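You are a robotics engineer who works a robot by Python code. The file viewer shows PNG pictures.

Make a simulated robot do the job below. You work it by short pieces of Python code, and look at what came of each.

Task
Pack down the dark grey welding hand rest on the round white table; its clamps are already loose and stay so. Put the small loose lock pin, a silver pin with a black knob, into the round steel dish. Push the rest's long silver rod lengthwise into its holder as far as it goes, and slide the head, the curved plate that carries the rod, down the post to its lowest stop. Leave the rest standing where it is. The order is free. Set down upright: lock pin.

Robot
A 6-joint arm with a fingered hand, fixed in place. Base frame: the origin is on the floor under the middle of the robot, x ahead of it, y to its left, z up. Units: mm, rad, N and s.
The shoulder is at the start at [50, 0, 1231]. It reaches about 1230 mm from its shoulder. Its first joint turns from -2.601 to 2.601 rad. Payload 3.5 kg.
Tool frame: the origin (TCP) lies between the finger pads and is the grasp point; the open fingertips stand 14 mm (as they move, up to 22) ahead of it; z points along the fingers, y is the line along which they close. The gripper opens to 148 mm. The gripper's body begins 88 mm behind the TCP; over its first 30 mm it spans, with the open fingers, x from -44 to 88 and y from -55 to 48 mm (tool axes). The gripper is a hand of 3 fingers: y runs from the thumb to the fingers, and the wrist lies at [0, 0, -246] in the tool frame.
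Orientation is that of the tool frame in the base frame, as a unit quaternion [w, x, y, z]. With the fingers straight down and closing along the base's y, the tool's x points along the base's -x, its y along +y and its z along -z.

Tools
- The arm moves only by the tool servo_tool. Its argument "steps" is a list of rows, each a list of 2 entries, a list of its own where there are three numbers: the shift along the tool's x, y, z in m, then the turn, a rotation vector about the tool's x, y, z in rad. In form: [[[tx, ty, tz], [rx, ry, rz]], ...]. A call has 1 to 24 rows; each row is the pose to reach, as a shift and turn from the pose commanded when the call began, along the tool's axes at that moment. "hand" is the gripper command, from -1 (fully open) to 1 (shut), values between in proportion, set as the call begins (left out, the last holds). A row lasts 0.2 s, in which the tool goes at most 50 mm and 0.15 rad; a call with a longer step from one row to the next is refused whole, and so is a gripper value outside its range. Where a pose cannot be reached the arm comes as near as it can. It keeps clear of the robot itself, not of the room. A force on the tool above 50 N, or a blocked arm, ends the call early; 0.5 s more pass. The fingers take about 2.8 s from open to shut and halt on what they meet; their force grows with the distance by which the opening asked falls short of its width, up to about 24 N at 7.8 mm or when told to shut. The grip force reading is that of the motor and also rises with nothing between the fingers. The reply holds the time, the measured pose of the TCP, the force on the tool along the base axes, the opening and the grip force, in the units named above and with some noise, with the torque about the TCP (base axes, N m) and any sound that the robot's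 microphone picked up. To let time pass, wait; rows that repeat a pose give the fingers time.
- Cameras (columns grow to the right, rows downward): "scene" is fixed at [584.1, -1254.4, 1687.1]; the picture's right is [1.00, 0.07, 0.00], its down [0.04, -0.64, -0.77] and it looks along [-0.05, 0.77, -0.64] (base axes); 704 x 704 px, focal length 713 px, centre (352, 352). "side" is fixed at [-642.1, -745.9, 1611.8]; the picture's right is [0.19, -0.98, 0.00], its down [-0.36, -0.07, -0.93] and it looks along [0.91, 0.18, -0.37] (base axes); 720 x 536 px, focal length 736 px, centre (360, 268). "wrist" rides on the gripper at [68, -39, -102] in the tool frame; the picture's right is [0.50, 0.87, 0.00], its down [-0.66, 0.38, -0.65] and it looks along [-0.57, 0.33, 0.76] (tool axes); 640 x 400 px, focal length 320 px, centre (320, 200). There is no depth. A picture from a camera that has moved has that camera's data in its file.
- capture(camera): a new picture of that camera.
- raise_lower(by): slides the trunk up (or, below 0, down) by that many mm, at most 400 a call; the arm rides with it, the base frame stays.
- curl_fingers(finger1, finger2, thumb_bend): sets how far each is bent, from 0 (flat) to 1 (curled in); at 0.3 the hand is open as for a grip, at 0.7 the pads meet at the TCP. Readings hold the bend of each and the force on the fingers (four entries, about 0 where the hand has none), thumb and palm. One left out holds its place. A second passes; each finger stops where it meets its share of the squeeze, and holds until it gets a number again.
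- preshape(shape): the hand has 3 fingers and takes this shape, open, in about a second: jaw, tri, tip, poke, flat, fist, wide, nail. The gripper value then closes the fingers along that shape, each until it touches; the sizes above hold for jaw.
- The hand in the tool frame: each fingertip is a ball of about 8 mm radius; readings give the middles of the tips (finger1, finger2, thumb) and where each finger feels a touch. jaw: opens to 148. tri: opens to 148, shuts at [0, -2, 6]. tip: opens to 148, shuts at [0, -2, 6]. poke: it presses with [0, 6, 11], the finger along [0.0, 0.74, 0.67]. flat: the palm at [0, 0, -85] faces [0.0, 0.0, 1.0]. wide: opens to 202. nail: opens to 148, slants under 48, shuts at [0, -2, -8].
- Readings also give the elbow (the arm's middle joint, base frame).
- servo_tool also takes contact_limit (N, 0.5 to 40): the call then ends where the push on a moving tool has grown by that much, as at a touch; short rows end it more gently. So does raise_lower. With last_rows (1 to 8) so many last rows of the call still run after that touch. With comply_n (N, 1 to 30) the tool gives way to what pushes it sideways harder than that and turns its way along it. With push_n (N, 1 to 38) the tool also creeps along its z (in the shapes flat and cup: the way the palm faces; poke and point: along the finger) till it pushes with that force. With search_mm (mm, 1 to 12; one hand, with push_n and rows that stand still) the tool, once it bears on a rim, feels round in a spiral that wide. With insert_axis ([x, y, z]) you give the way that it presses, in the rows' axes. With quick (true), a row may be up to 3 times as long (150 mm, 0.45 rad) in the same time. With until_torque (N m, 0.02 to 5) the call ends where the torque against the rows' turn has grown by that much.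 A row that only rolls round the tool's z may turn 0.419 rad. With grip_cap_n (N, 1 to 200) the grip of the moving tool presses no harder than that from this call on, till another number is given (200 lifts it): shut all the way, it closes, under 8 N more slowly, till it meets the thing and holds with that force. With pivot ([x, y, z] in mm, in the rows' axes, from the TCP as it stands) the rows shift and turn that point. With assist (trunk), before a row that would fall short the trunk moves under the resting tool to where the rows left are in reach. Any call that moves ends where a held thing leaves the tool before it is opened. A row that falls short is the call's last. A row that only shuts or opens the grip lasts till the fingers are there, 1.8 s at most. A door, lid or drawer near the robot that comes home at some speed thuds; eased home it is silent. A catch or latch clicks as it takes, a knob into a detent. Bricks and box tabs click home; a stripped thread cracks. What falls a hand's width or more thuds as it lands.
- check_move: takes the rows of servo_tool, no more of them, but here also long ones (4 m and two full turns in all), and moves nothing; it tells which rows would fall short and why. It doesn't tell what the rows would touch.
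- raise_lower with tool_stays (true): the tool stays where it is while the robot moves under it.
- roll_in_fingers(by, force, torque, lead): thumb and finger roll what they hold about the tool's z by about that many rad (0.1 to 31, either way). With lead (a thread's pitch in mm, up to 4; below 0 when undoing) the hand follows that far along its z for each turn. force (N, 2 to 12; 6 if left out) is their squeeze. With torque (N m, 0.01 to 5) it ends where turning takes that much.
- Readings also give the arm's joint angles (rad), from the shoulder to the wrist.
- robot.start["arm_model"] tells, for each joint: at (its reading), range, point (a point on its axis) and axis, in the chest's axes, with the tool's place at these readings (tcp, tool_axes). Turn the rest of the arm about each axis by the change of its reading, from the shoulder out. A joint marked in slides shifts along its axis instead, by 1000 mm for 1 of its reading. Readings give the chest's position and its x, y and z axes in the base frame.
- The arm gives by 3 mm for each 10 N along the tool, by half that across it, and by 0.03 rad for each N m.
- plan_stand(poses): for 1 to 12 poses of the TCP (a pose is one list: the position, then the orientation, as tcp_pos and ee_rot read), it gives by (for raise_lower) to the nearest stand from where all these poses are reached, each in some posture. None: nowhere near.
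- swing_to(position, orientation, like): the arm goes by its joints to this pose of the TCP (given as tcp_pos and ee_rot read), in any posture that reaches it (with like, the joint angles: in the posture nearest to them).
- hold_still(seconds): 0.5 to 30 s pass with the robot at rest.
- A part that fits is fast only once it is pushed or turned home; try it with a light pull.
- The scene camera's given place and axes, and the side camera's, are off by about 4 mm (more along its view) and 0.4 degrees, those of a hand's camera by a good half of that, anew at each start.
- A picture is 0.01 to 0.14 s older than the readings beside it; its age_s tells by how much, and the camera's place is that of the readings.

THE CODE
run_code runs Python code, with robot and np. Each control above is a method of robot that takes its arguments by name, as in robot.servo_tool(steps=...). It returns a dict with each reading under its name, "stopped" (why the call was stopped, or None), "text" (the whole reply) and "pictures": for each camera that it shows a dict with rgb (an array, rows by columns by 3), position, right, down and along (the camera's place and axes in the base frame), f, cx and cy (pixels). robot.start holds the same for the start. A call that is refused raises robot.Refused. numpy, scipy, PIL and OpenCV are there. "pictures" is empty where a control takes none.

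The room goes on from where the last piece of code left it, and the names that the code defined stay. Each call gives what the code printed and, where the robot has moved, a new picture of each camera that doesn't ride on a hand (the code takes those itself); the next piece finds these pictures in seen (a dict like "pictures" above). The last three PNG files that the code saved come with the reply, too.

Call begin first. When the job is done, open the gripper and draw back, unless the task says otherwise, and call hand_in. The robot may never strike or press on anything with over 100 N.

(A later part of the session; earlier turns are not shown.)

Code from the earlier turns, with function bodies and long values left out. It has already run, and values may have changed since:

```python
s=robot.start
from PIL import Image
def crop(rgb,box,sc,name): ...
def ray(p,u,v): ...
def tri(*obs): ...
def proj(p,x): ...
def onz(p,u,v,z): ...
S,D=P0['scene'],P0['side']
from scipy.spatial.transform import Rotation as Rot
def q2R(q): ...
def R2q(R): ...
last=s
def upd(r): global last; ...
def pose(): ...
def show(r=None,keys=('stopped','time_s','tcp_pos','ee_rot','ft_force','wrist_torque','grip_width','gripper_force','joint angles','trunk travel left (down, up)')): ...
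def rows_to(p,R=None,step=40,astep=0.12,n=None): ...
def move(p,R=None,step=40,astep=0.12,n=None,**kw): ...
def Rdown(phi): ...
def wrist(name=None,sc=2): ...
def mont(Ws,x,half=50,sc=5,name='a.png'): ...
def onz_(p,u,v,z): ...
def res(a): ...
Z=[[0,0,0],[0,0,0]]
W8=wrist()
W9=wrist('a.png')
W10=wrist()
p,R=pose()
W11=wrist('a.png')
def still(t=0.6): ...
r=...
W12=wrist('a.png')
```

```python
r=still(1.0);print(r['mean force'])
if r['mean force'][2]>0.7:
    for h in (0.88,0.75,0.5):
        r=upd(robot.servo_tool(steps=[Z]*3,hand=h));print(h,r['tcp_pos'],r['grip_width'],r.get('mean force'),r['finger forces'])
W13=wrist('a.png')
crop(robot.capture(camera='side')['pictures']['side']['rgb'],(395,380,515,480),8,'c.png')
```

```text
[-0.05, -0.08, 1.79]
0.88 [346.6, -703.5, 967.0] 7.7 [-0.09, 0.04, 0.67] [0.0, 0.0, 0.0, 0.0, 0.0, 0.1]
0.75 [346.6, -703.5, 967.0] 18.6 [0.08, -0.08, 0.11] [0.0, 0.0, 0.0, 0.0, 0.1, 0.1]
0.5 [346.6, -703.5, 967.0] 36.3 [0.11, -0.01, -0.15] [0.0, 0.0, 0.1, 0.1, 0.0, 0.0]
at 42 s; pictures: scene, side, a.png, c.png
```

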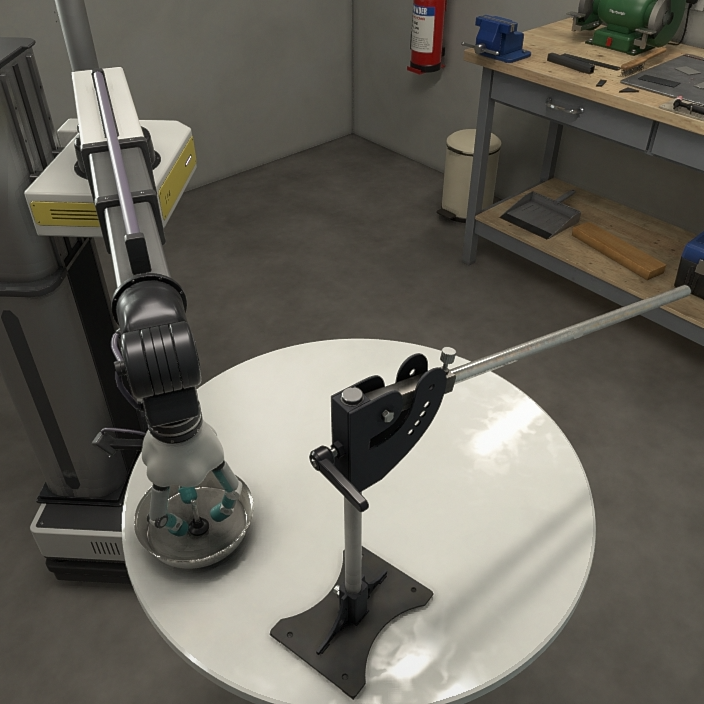

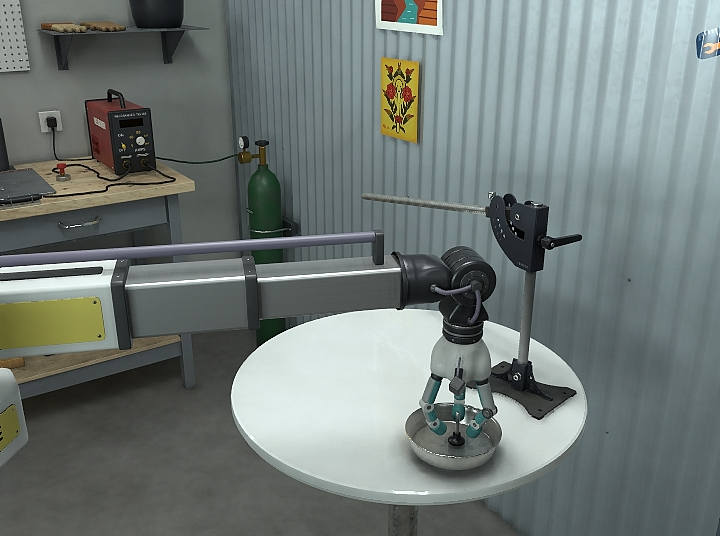

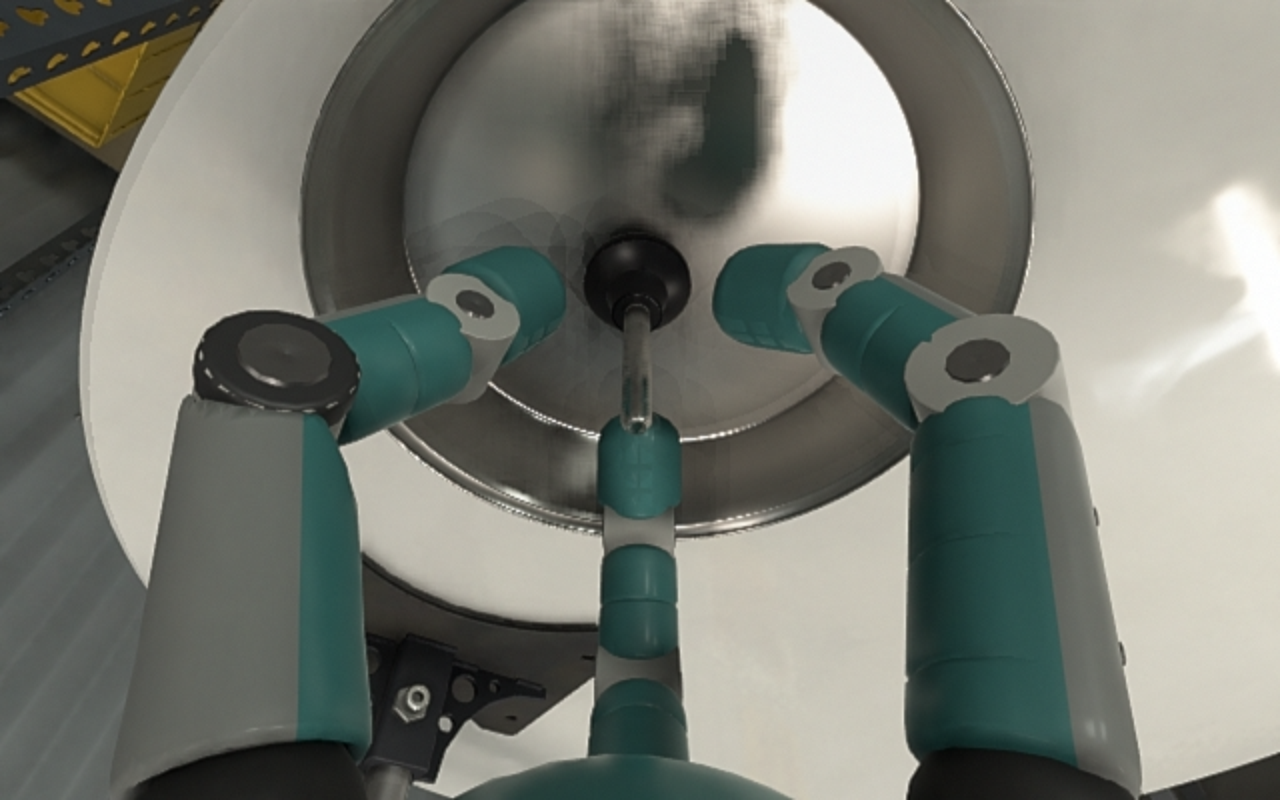

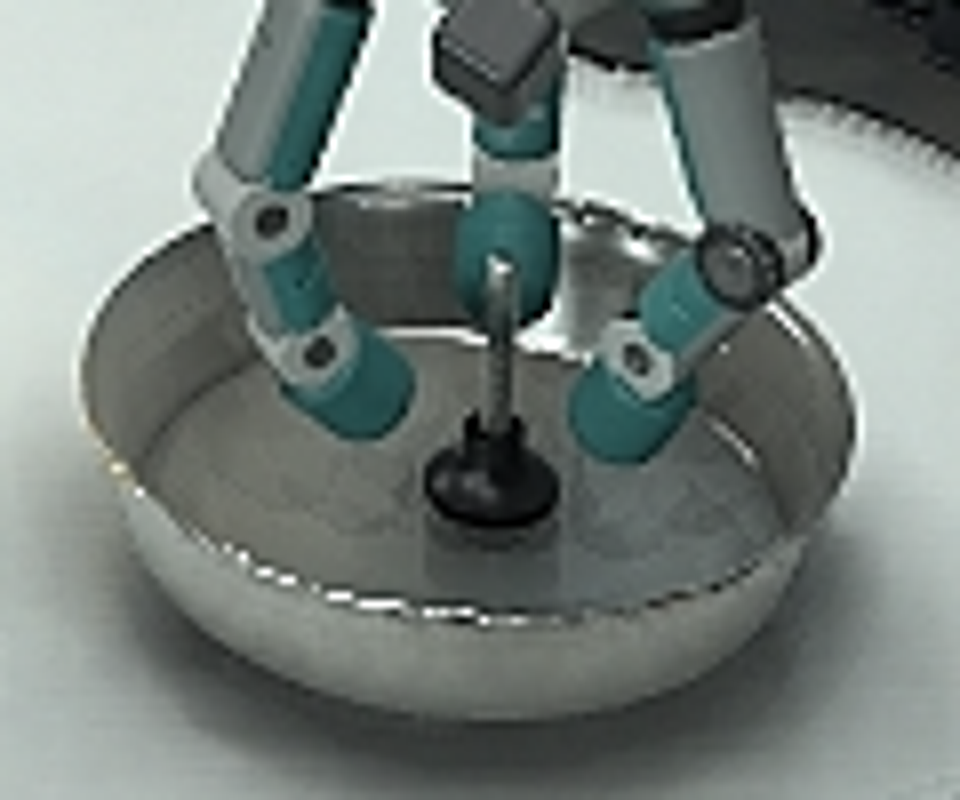

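```python
upd(robot.raise_lower(by=50,contact_limit=2));show()
upd(robot.raise_lower(by=170));show()
AM=s['arm_model']
def fk(q,chest_z):
    p=np.array(AM['tcp'],float);R=np.array(AM['tool_axes'],float).T
    for i in range(6,-1,-1):
        a=np.array(AM['axis'][i],float);c=np.array(AM['point'][i],float);dq=q[i]-AM['at'][i]
        if np.linalg.norm(a)<.5: continue
        if AM['slides'][i]: p=p+a*dq*1000
        else:
            M=Rot.from_rotvec(a/np.linalg.norm(a)*dq).as_matrix();p=c+M@(p-c);R=M@R
    return p+np.array([0,0,chest_z]),R
p,R=fk(last['joint angles'],last['chest position'][2]);print(p,R2q(R))
def qarm(head_deg,rad,j5,j6,j7):
    e=(rad-440.0)/1000/2
    return [np.radians(-head_deg),0,e,e,j5,j6,j7]
move([330,-520,last['tcp_pos'][2]]);show()
upd(robot.preshape(shape='jaw'));show()
crop(robot.capture(camera='side')['pictures']['side']['rgb'],(395,380,515,480),8,'c.png')
```

```text
{'stopped': None, 'time_s': 45.8, 'tcp_pos': [346.9, -701.9, 1017.0], 'ee_rot': [-0.002, 0.256, 0.967, 0.001], 'ft_force': [-0.4, 0.3, -0.2], 'wrist_torque': [-0.01, -0.01, 0.0], 'grip_width': 36.3, 'gripper_force': 0.0, 'joint angles': [1.171, 0.0, 0.145, 0.178, 0.0, -1.574, -2.225], 'trunk travel left (down, up)': [-778.0, 192.0]}
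{'stopped': None, 'time_s': 48.3, 'tcp_pos': [347.0, -703.1, 1187.7], 'ee_rot': [-0.002, 0.256, 0.967, 0.001], 'ft_force': [-0.4, -0.2, -0.4], 'wrist_torque': [0.0, 0.02, -0.02], 'grip_width': 36.3, 'gripper_force': 0.0, 'joint angles': [1.171, 0.0, 0.145, 0.178, 0.0, -1.574, -2.225], 'trunk travel left (down, up)': [-948.0, 22.0]}
[ 346.74859465 -702.12604684 1187.50125798] [-0.000978718537518344, 0.2554853321795224, 0.9668116078343824, 0.0012657439866677284]
{'stopped': None, 'time_s': 49.7, 'tcp_pos': [329.7, -520.5, 1187.9], 'ee_rot': [-0.001, 0.256, 0.967, -0.001], 'ft_force': [0.3, 0.9, -0.2], 'wrist_torque': [0.02, -0.02, 0.01], 'grip_width': 36.3, 'gripper_force': 0.0, 'joint angles': [1.077, 0.0, 0.059, 0.091, -0.002, -1.573, -2.131], 'trunk travel left (down, up)': [-948.0, 22.0]}
{'stopped': None, 'time_s': 50.6, 'tcp_pos': [329.2, -520.7, 1187.4], 'ee_rot': [-0.002, 0.256, 0.967, 0.001], 'ft_force': [-0.3, -0.8, -0.2], 'wrist_torque': [0.0, 0.0, 0.0], 'grip_width': 139.1, 'gripper_force': 0.0, 'joint angles': [1.079, 0.0, 0.059, 0.093, 0.0, -1.574, -2.133], 'trunk travel left (down, up)': [-948.0, 22.0]}
at 51 s; pictures: scene, side, c.png
```

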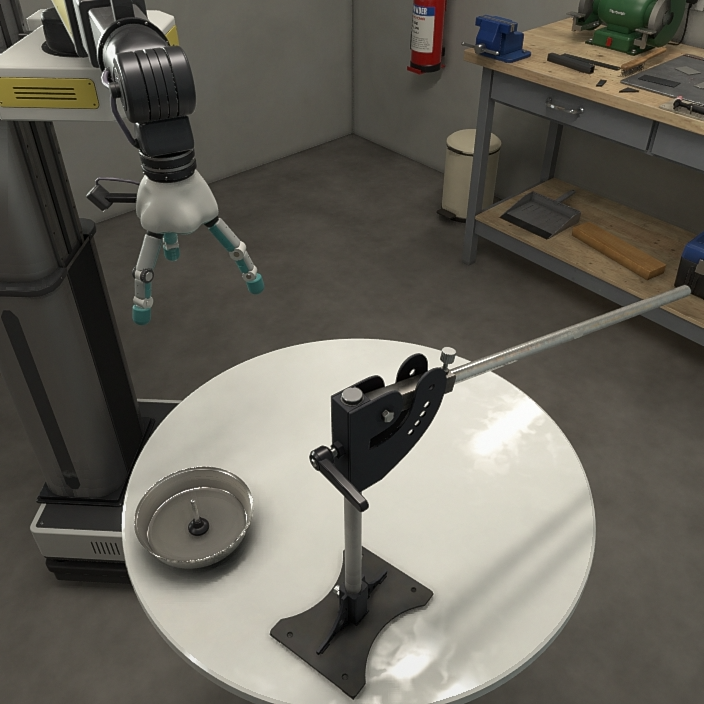

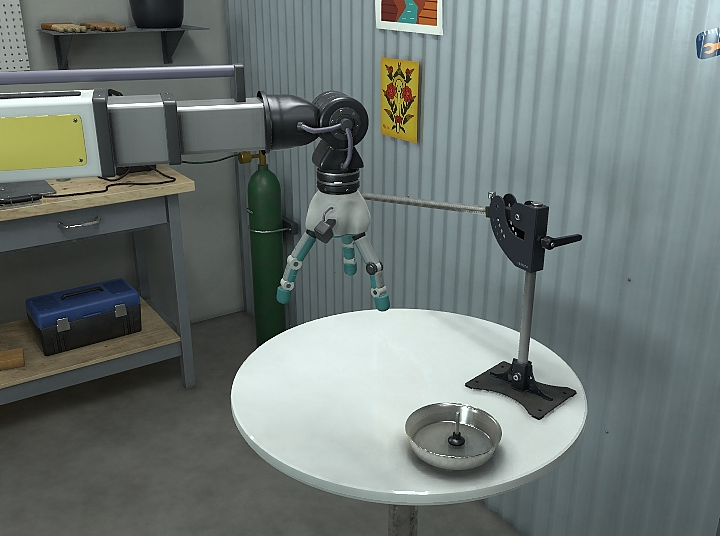

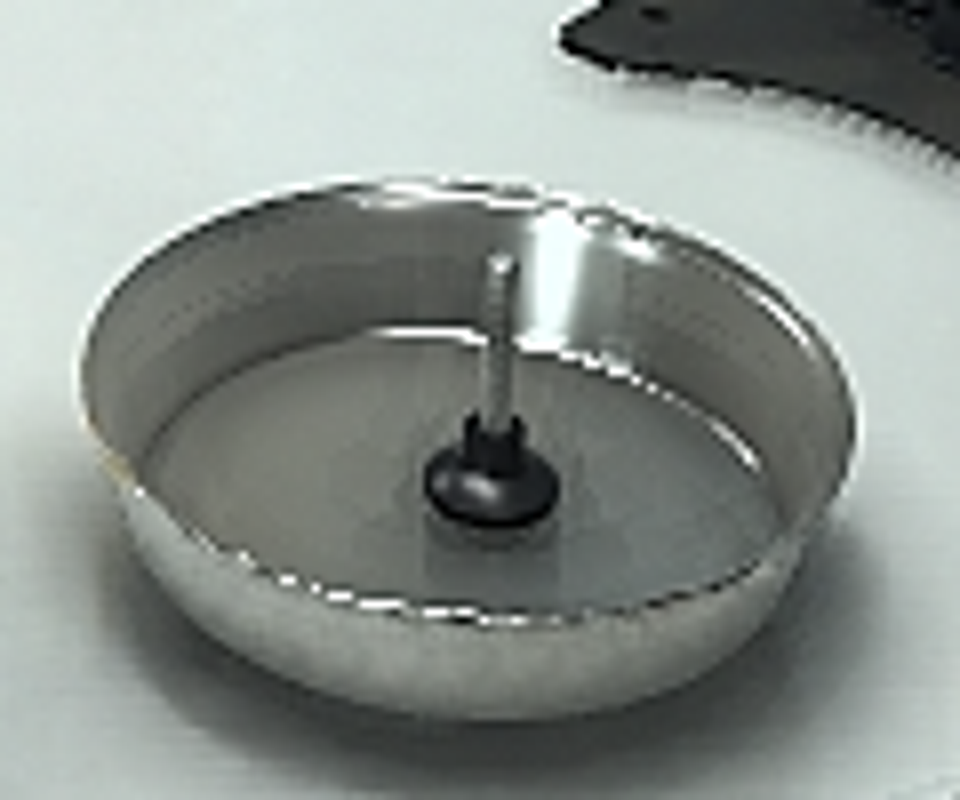

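```python
def jmove(q1,step=40,astep=0.12,dry=False,**kw):
    q0=np.array(last['joint angles'],float);q1=np.array(q1,float);cz=last['chest position'][2]
    ts=np.linspace(0,1,401);Ps=[fk(q0+(q1-q0)*t,cz) for t in ts]
    sel=[0]
    for i in range(1,len(ts)):
        pa,Ra=Ps[sel[-1]];pb,Rb=Ps[i]
        if np.linalg.norm(pb-pa)>step or Rot.from_matrix(Ra.T@Rb).magnitude()>astep or i==len(ts)-1: sel.append(i)
    if dry: return [Ps[i] for i in sel]
    k=0
    while k<len(sel)-1:
        chunk=sel[k+1:k+21];p0,R0=Ps[sel[k]]
        rows=[[list(map(float,R0.T@(Ps[i][0]-p0)/1000)),list(map(float,Rot.from_matrix(R0.T@Ps[i][1]).as_rotvec()))] for i in chunk]
        t=robot.check_move(steps=rows)['text']
        if 'every row is in reach' not in t: print(t);return None
        r=upd(robot.servo_tool(steps=rows,**kw))
        if r['stopped']: print('STOP',r['stopped']);return r
        k+=len(chunk)
    return r
jmove(qarm(-55,560,0,-1.57,0));show()
jmove(qarm(-55,560,0,-0.3,2.09));show()
V1=wrist('a.png')
```

```text
{'stopped': None, 'time_s': 54.6, 'tcp_pos': [371.8, -457.7, 1187.0], 'ee_rot': [0.0, 0.954, 0.301, -0.001], 'ft_force': [0.2, -0.6, 0.0], 'wrist_torque': [0.0, 0.0, 0.01], 'grip_width': 148.1, 'gripper_force': 0.1, 'joint angles': [0.956, 0.0, 0.045, 0.073, -0.002, -1.571, 0.003], 'trunk travel left (down, up)': [-948.0, 22.0]}
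{'stopped': None, 'time_s': 59.1, 'tcp_pos': [506.0, -652.4, 1361.5], 'ee_rot': [0.129, 0.595, -0.545, 0.577], 'ft_force': [-0.4, -0.1, 0.4], 'wrist_torque': [0.02, -0.02, -0.02], 'grip_width': 148.1, 'gripper_force': 0.2, 'joint angles': [0.962, 0.0, 0.047, 0.075, 0.01, -0.305, 2.082], 'trunk travel left (down, up)': [-948.0, 22.0]}
at 59 s; pictures: scene, side, a.png
```

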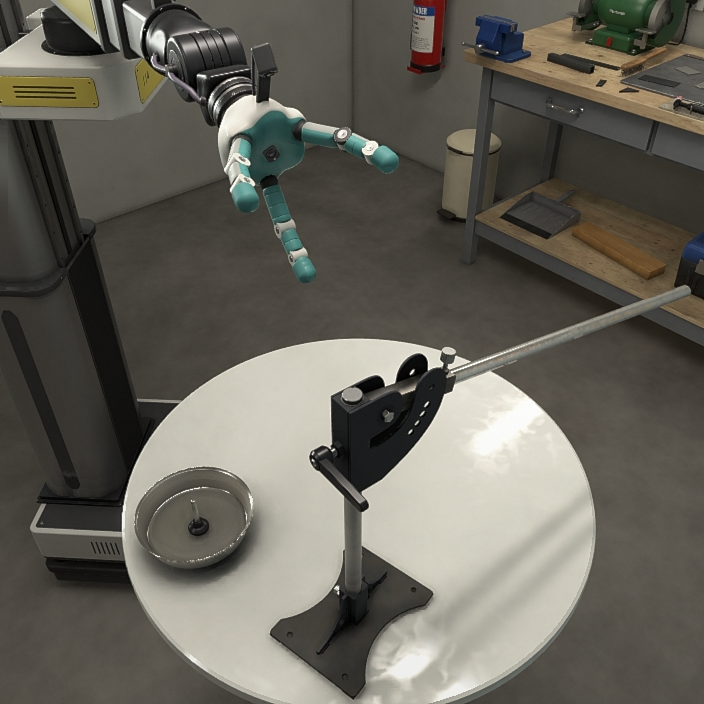

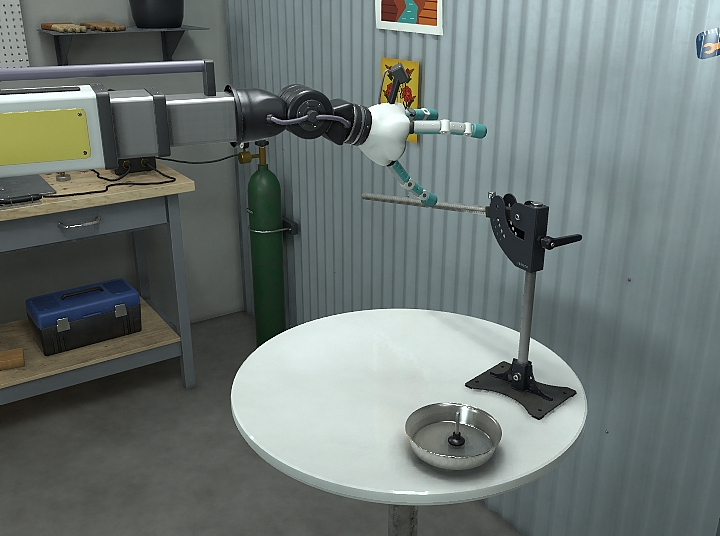

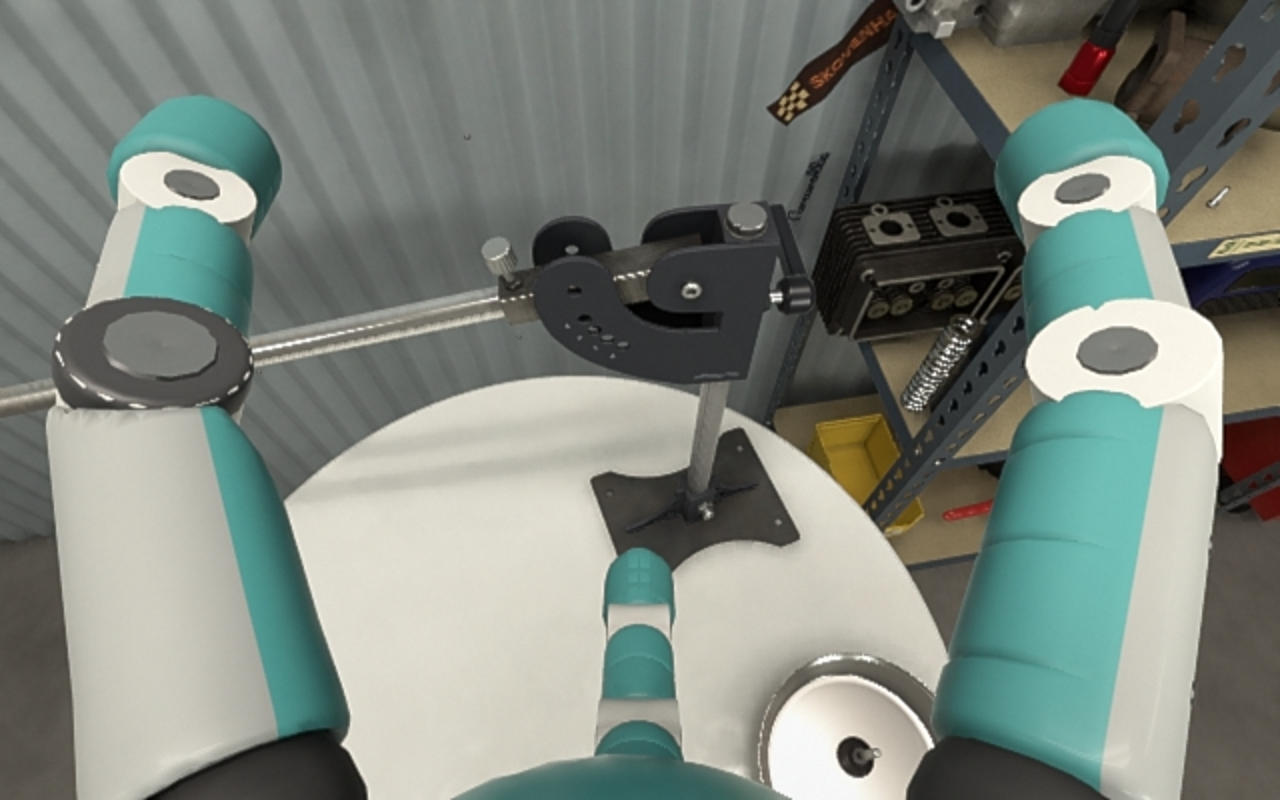

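```python
upd(robot.raise_lower(by=-130));show()
V2=wrist()
upd(robot.raise_lower(by=145));show()
jmove(qarm(-55,720,0,-0.25,2.09));show()
V3=wrist()
for i,(V,n) in enumerate([(V1,'a.png'),(V2,'b.png'),(V3,'c.png')]):
    u,v=proj(V,[590,-775,1225]);b=(int(u)-130,int(v)-85,int(u)+130,int(v)+85);print(b);crop(V['rgb'],b,5,n)
```

```text
{'stopped': None, 'time_s': 61.1, 'tcp_pos': [505.9, -652.7, 1229.8], 'ee_rot': [0.129, 0.595, -0.543, 0.579], 'ft_force': [0.3, 0.1, -0.4], 'wrist_torque': [0.02, 0.02, 0.01], 'grip_width': 148.1, 'gripper_force': 0.1, 'joint angles': [0.963, 0.0, 0.047, 0.073, 0.014, -0.302, 2.075], 'trunk travel left (down, up)': [-818.0, 152.0]}
{'stopped': None, 'time_s': 63.3, 'tcp_pos': [505.5, -653.7, 1376.3], 'ee_rot': [0.129, 0.595, -0.544, 0.578], 'ft_force': [0.0, 1.0, 0.3], 'wrist_torque': [0.0, -0.04, 0.02], 'grip_width': 148.1, 'gripper_force': 0.0, 'joint angles': [0.963, 0.0, 0.047, 0.073, 0.014, -0.304, 2.077], 'trunk travel left (down, up)': [-963.0, 7.0]}
{'stopped': None, 'time_s': 64.9, 'tcp_pos': [602.0, -786.4, 1388.3], 'ee_rot': [0.134, 0.584, -0.53, 0.6], 'ft_force': [0.2, -0.1, 0.5], 'wrist_torque': [0.0, -0.02, -0.01], 'grip_width': 148.1, 'gripper_force': 0.0, 'joint angles': [0.96, 0.0, 0.127, 0.154, -0.003, -0.246, 2.091], 'trunk travel left (down, up)': [-963.0, 7.0]}
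(193, 53, 453, 223)
(191, -83, 451, 87)
(191, 240, 451, 410)
at 65 s; pictures: scene, side, a.png, b.png, c.png
```

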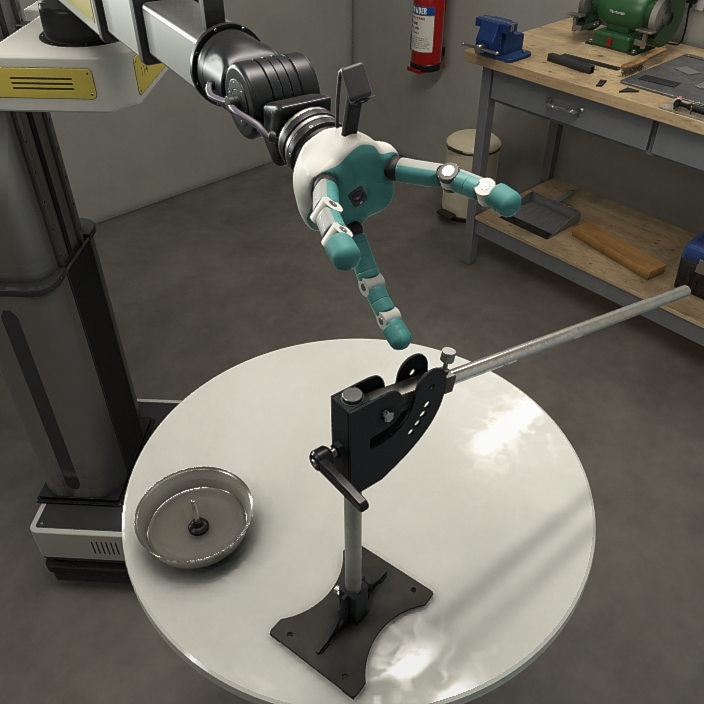

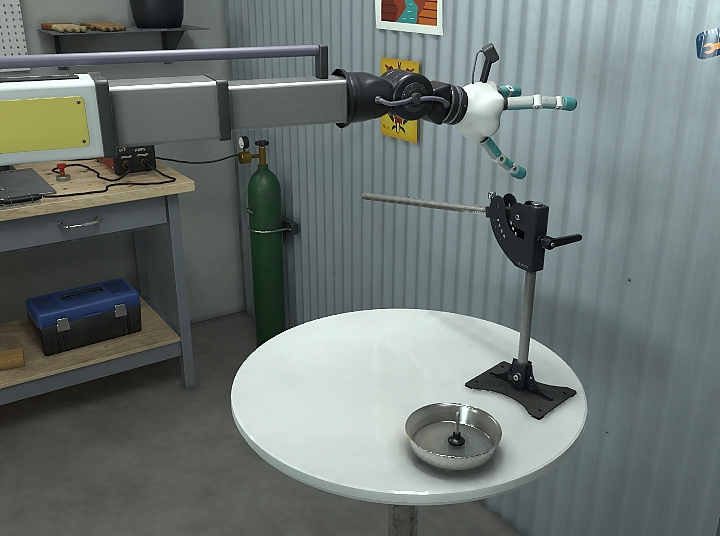

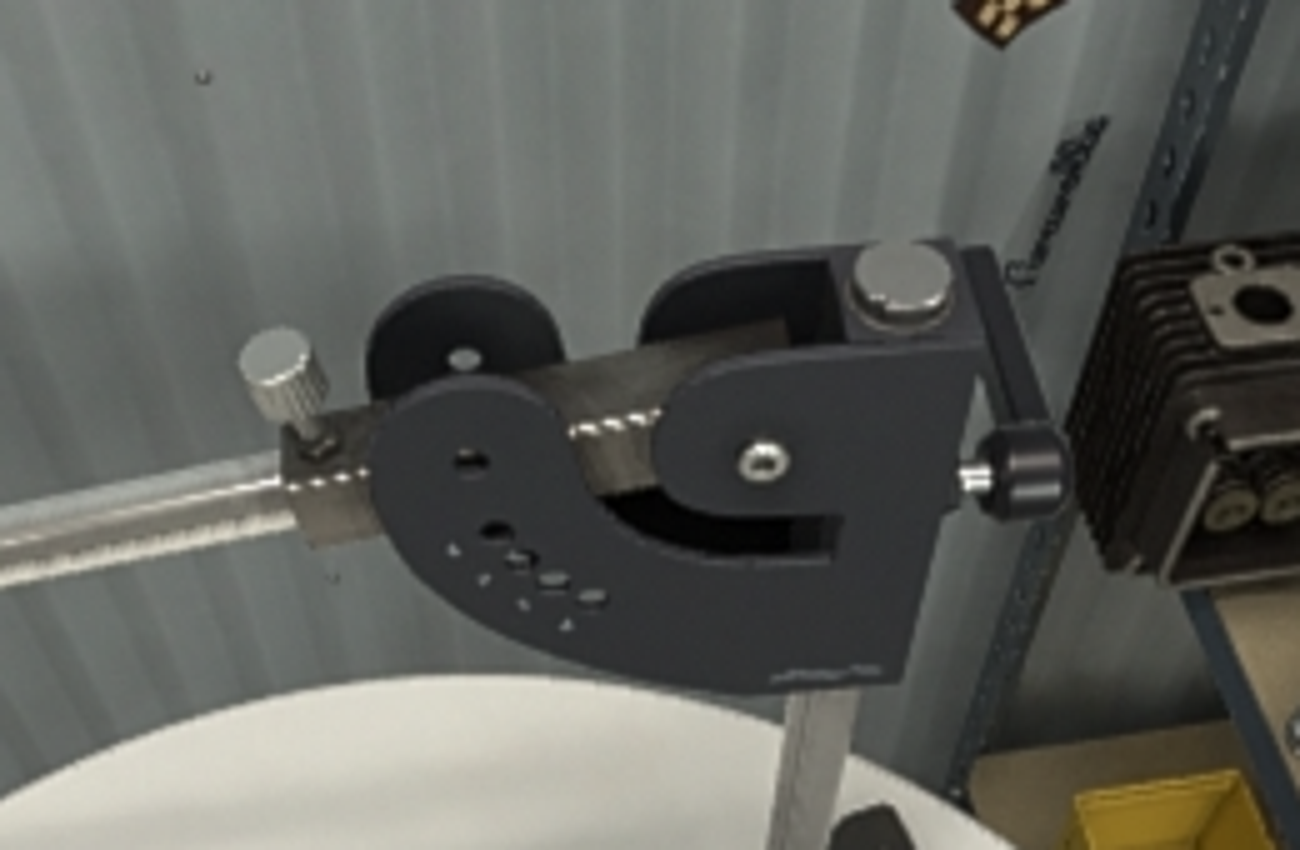

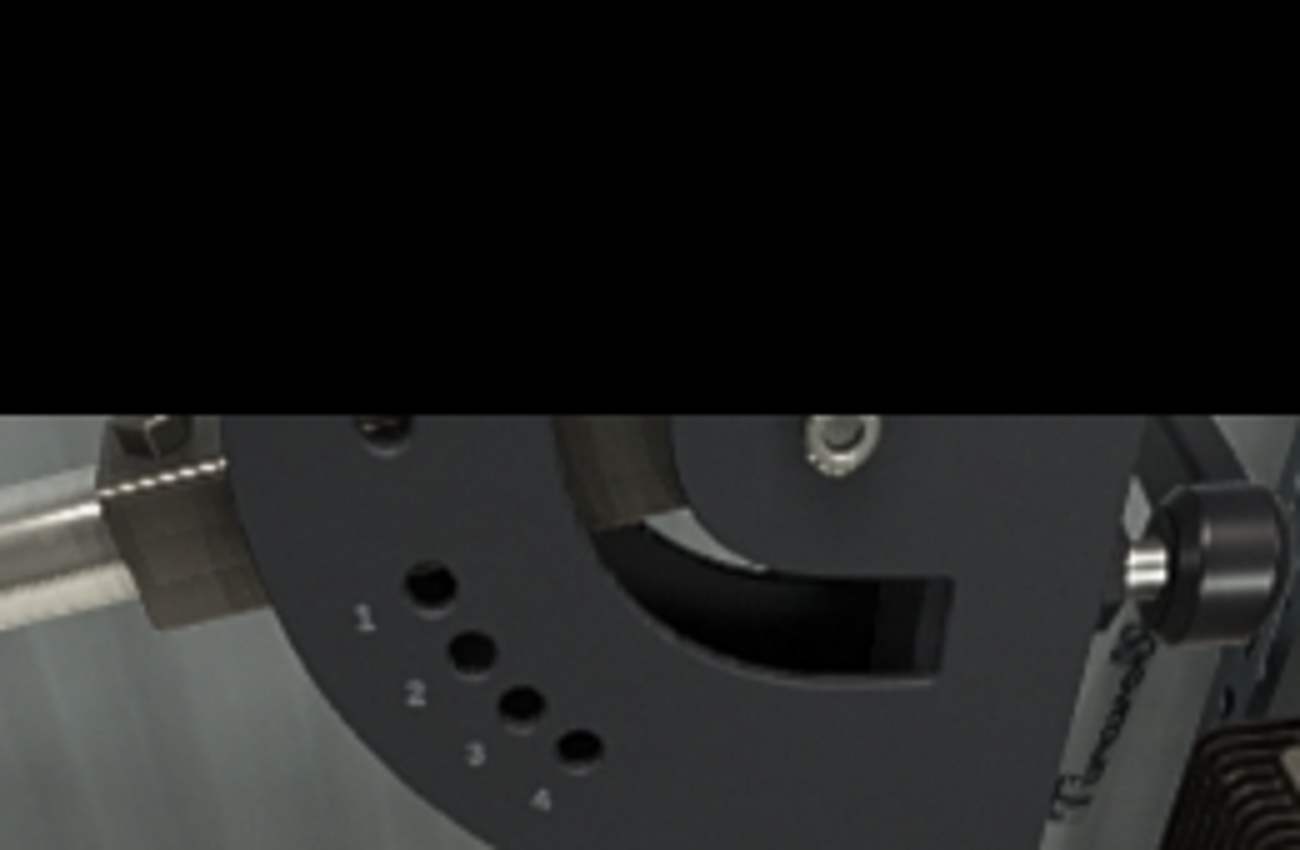

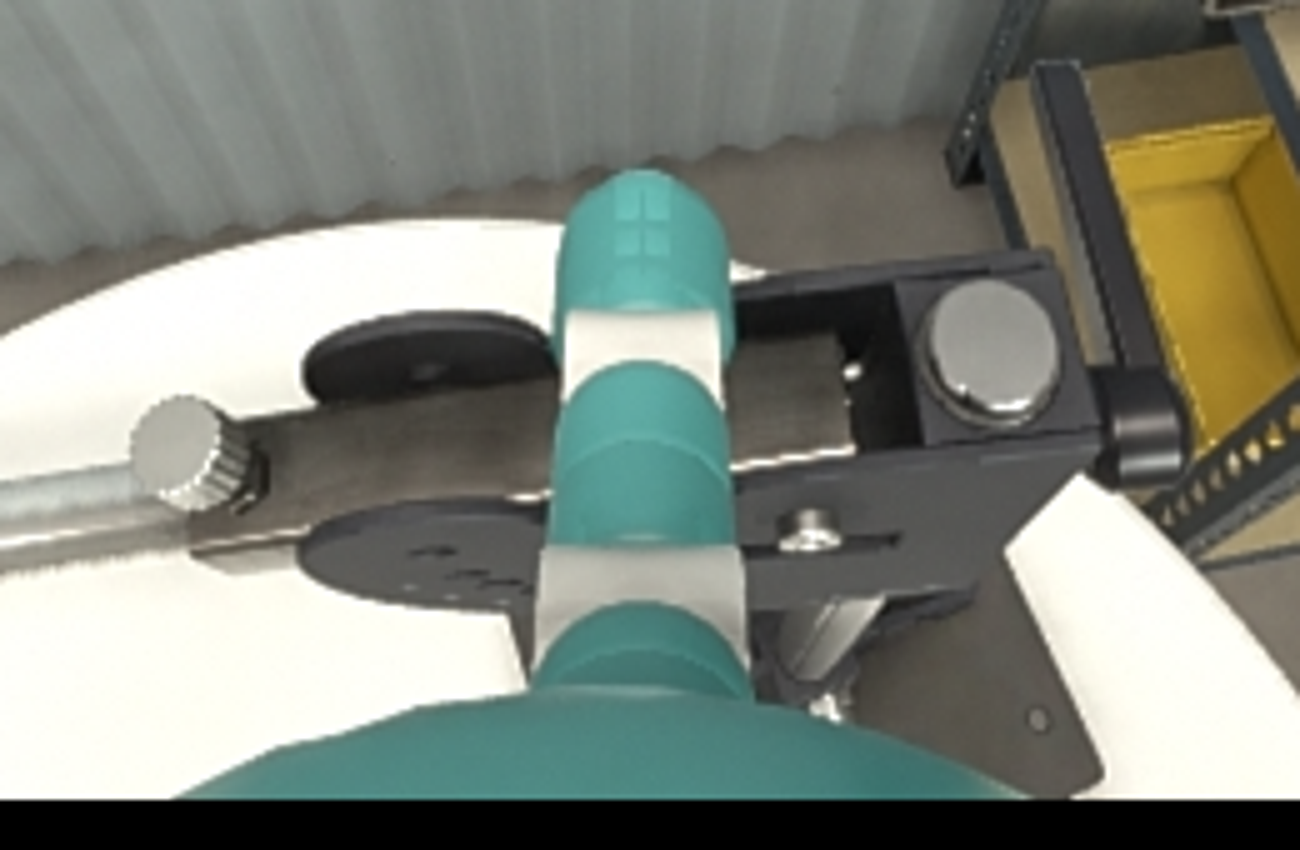

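```python
a=lambda x,y:(V1,193+x/5,53+y/5)
b=lambda x,y:(V2,191+x/5,-83+y/5)
c=lambda x,y:(V3,191+x/5,240+y/5)
F={}
F['cap']=tri(a(903,275),c(995,345))
F['cap2']=tri(a(903,275),c(995,345),(S,352,395),(D,536.5,203))
F['screw']=tri(a(277,355),c(177,446))
F['nearback']=tri(a(982,343),c(1100,445))
F['farback']=tri(a(955,238),c(1050,250))
F['blockfront_far']=tri(a(830,260),c(892,283))
F['blockfront_near']=tri(a(848,342),c(921,445))
F['bolt']=tri(a(765,465),b(843,435),c(810,545))
F['holder_tn']=tri(a(281,485),b(98,492),c(190,550))
F['holder_bn']=tri(a(313,548),b(160,630))
F['hole0']=tri(a(470,462),b(386,430),c(437,553))
F['hole1']=tri(a(497,532),b(431,587))
F['hole4']=tri(a(592,598),b(579,750))
F['slot']=tri(a(843,516),b(955,577),c(903,535))
F['holder_back_far']=tri(a(785,318),c(838,333))
for k,v in F.items(): print(k,v)
```

```text
cap (array([ 553.1, -803.6, 1262.3]), [0.9, 0.9])
cap2 (array([ 553. , -803.2, 1266.4]), [3.1, 0.8, 1.0, 3.8])
screw (array([ 640.1, -728.3, 1253.4]), [0.7, 0.7])
nearback (array([ 534.7, -801.6, 1257.5]), [0.9, 0.9])
farback (array([ 552.5, -822.8, 1257.4]), [0.5, 0.5])
blockfront_far (array([ 569.4, -805.4, 1256. ]), [0.6, 0.6])
blockfront_near (array([ 554.7, -787.4, 1257.6]), [0.6, 0.6])
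bolt (array([ 561. , -773. , 1233.4]), [0.9, 0.5, 0.4])
holder_tn (array([ 637.7, -720. , 1226.2]), [1.4, 0.8, 0.6])
holder_bn (array([ 636.4, -722.3, 1206.5]), [1.0, 1.0])
hole0 (array([ 605.7, -740.2, 1234.7]), [1.7, 0.6, 1.1])
hole1 (array([ 603.9, -742.6, 1214. ]), [0.7, 0.7])
hole4 (array([ 590.7, -755.9, 1187.3]), [0.8, 0.8])
slot (array([ 549.7, -787.2, 1212.4]), [0.7, 0.7, 0.1])
holder_back_far (array([ 573.2, -797.8, 1245.3]), [0.9, 0.9])
at 65 s; pictures: none, as the robot has not moved
```

```python
jmove(qarm(-55,580,0,-0.25,2.09),grip_cap_n=200);show()
ims=[]
def sidecrop(box,sc,cam='side'):
    P=robot.capture(camera=cam)['pictures'][cam]
    im=Image.fromarray(P['rgb']).crop(box);return np.array(im.resize((im.width*sc,im.height*sc),Image.BICUBIC))
for f in [(0.3,0.0,0.3),(0.3,0.15,0.3),(0.3,0.45,0.3),(0.3,0.55,0.3)]:
    r=upd(robot.curl_fingers(finger1=f[0],finger2=f[1],thumb_bend=f[2]));r=still(0.8);print(f,r['bend'],r['fingertips']);ims.append(sidecrop((350,50,520,220),3))
for sh in ('poke','flat'):
    r=upd(robot.preshape(shape=sh));r=still(0.8);print(sh,r['bend'],r['fingertips']);ims.append(sidecrop((350,50,520,220),3))
Image.fromarray(np.vstack([np.hstack(ims[:3]),np.hstack(ims[3:])])).save('a.png')
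```

```text
{'stopped': None, 'time_s': 66.2, 'tcp_pos': [519.3, -668.4, 1386.8], 'ee_rot': [0.135, 0.583, -0.53, 0.601], 'ft_force': [-0.3, 0.5, -1.1], 'wrist_torque': [0.0, -0.01, -0.02], 'grip_width': 148.1, 'gripper_force': 0.0, 'joint angles': [0.958, 0.0, 0.058, 0.082, -0.007, -0.244, 2.094], 'trunk travel left (down, up)': [-963.0, 7.0]}
(0.3, 0.0, 0.3) [0.3, 0.02, 0.13] [[71.6, 40.3, 6.2], [-96.6, 55.7, -13.9], [0.9, -81.5, 6.6]]
(0.3, 0.15, 0.3) [0.3, 0.15, 0.2] [[71.6, 40.3, 6.2], [-85.8, 49.5, -3.0], [0.9, -81.5, 6.6]]
(0.3, 0.45, 0.3) [0.3, 0.43, 0.31] [[71.6, 40.3, 6.2], [-49.2, 29.2, 6.6], [0.9, -81.5, 6.6]]
(0.3, 0.55, 0.3) [0.3, 0.55, 0.32] [[71.6, 40.3, 6.2], [-31.5, 17.4, 6.3], [-1.0, -83.8, 5.4]]
poke [0.78, 0.78, 0.89] [[15.4, 9.3, -31.7], [-16.5, 10.3, -33.1], [0.1, -0.1, 5.9]]
flat [0.6, 0.6, 0.8] [[12.7, 12.3, 15.3], [-15.2, 8.1, 15.3], [0.6, 33.6, -11.2]]
at 78 s; pictures: scene, side, a.png
```

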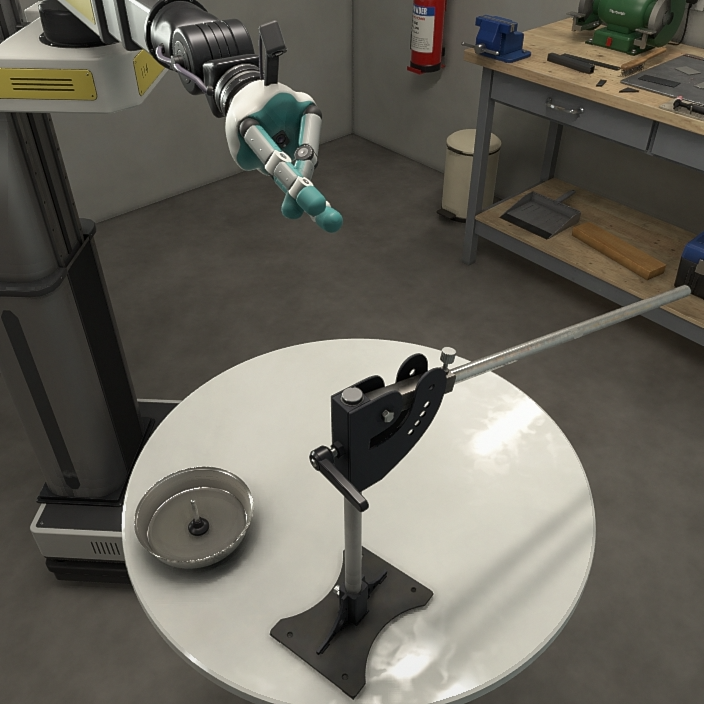

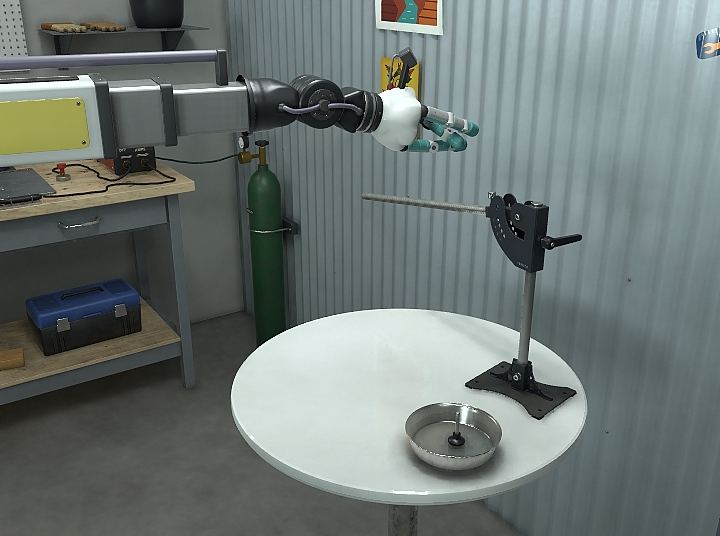

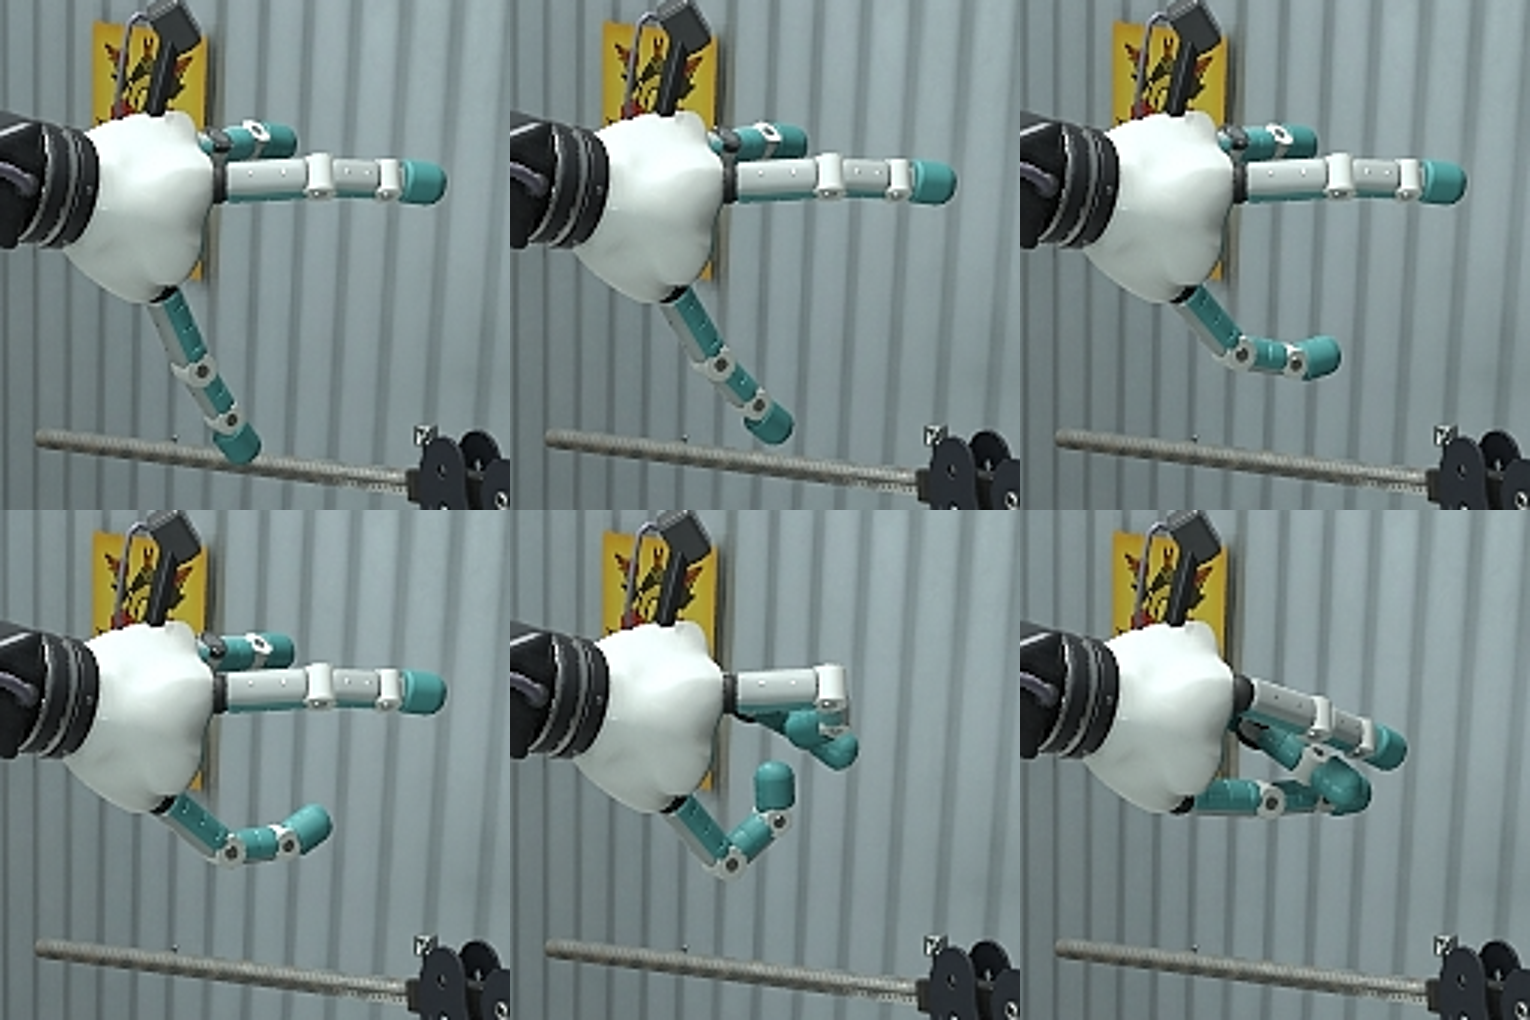

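```python
upd(robot.preshape(shape='jaw'));still(1.0)
r=upd(robot.curl_fingers(finger1=0.3,finger2=0.45,thumb_bend=0.3));r=still(1.0);print(r['bend'],r['fingertips'])
O=np.array([553.3,-804.0,0]);hd=np.radians(41.0)
E=np.array([np.cos(hd),np.sin(hd),0]);N=np.array([-np.sin(hd),np.cos(hd),0]);UP=np.array([0,0,1.])
def loc(x):x=np.array(x,float)-O;return np.round([x@E,x@N,x[2]],1)
def glob(e,n,z):return O+e*E+n*N+z*UP
def onplane(P,u,v,n):
    o,d=ray(P,u,v);return loc(o+d*((n-(o-O)@N)/(d@N)))
for xy in [(982,343),(848,345),(780,350),(740,357),(700,375),(655,440),(470,378)]: print(xy,onplane(*a(*xy),14))
for k,v in F.items():print(k,loc(v[0]))
def Rf2(pitch):
    z=-N*np.cos(pitch)-UP*np.sin(pitch);dn=-UP*np.cos(pitch)+N*np.sin(pitch)   # finger2 side
    f=np.array([-np.sqrt(3)/2,.5,0]);T=np.column_stack([f,np.cross([0,0,1],f),[0,0,1]])
    return np.column_stack([dn,np.cross(z,dn),z])@T.T
Rp=Rf2(np.radians(14));t2=np.array(r['fingertips'][1])
pt=glob(24,-17,1258+9+35)-Rp@t2;print(pt,pose()[0])
p,R=pose();pt2=np.array([pt[0],pt[1],p[2]])
print(robot.check_move(steps=rows_to(pt2,Rp,step=15,astep=0.03))['text'])
```

```text
[0.3, 0.45, 0.32] [[70.9, 40.8, 6.1], [-46.7, 27.0, 5.3], [-0.1, -82.4, 6.1]]
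(982, 343) [ -11.6   14.  1257.3]
(848, 345) [  13.2   14.  1259.3]
(780, 350) [  25.4   14.  1259.3]
(740, 357) [  32.6   14.  1258.4]
(700, 375) [  39.7   14.  1254.6]
(655, 440) [  47.7   14.  1238.4]
(470, 378) [  80.8   14.  1258.2]
cap [1.0000e-01 4.0000e-01 1.2623e+03]
cap2 [3.0000e-01 8.0000e-01 1.2664e+03]
screw [1.1520e+02 2.0000e-01 1.2534e+03]
nearback [ -12.5   14.  1257.5]
farback [ -12.9  -13.7 1257.4]
blockfront_far [  11.2  -11.6 1256. ]
blockfront_near [  11.9   11.6 1257.6]
bolt [  26.1   18.3 1233.4]
holder_tn [ 118.8    8.  1226.2]
holder_bn [ 116.3    7.1 1206.5]
hole0 [  81.4   13.8 1234.7]
hole1 [  78.5   13.1 1214. ]
hole4 [  59.8   11.8 1187.3]
slot [   8.3   15.  1212.4]
holder_back_far [  19.1   -8.4 1245.3]
[ 587.77850097 -807.03108258 1355.62322329] [ 519.6 -668.7 1386.6]
every row is in reach
fingertips at the last pose, as now bent (base frame): [[544.0, -867.0, 1426.0], [583.0, -803.0, 1334.0], [651.0, -774.0, 1426.0]]
at 82 s; pictures: scene, side
```

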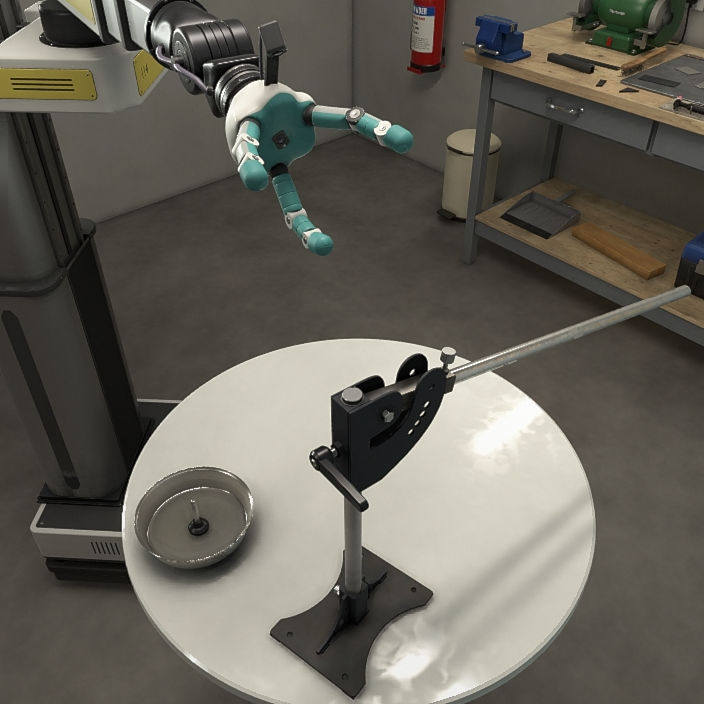

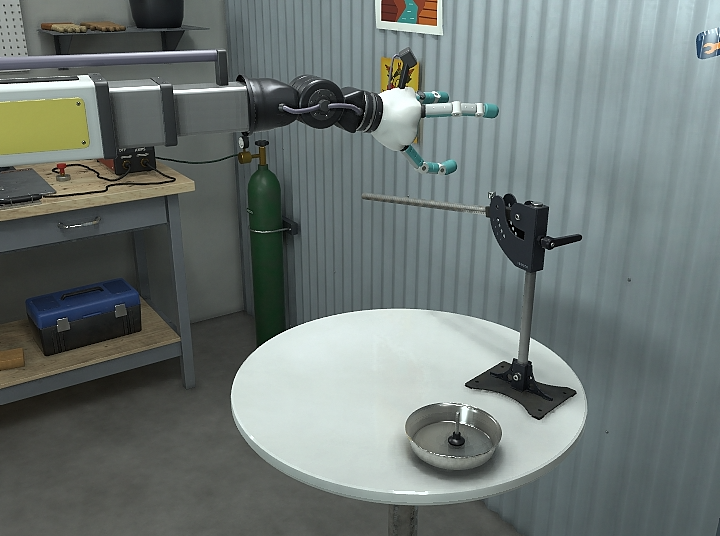

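```python
pt=glob(25,-17,1258+9+35)-Rp@t2;pt2=np.array([pt[0],pt[1],pose()[0][2]])
move(pt2,Rp,step=15,astep=0.03);show()
def tips():
    p,R=pose();return [loc(p+R@np.array(t)) for t in last['fingertips']]
print(tips())
upd(robot.raise_lower(by=1258+9+14-tips()[1][2],contact_limit=3));show();print(tips())
V4=wrist('a.png')
Image.fromarray(sidecrop((450,130,610,290),6)).save('b.png')
Image.fromarray(sidecrop((290,290,490,490),5,'scene')).save('c.png')
```

```text
{'stopped': None, 'time_s': 84.5, 'tcp_pos': [589.1, -808.2, 1386.7], 'ee_rot': [0.101, 0.607, -0.502, 0.607], 'ft_force': [0.3, -0.2, -0.6], 'wrist_torque': [0.01, 0.04, -0.01], 'grip_width': 127.1, 'gripper_force': 0.1, 'joint angles': [1.023, 0.0, 0.136, 0.159, 0.588, -0.295, 1.489], 'trunk travel left (down, up)': [-963.0, 7.0]}
[array([ -46.6,  -42.4, 1424.8]), array([  24.4,  -18.7, 1333.1]), array([  95.6,  -42.6, 1425.3])]
{'stopped': None, 'time_s': 88.2, 'tcp_pos': [588.6, -807.7, 1336.4], 'ee_rot': [0.101, 0.607, -0.502, 0.607], 'ft_force': [-1.0, 0.3, 0.6], 'wrist_torque': [0.02, -0.02, 0.02], 'grip_width': 127.1, 'gripper_force': 0.0, 'joint angles': [1.025, 0.0, 0.136, 0.159, 0.586, -0.295, 1.489], 'trunk travel left (down, up)': [-911.0, 59.0]}
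[array([ -46.7,  -41.7, 1374.5]), array([  24.3,  -18. , 1282.8]), array([  95.5,  -41.9, 1375. ])]
at 88 s; pictures: scene, side, a.png, b.png, c.png
```

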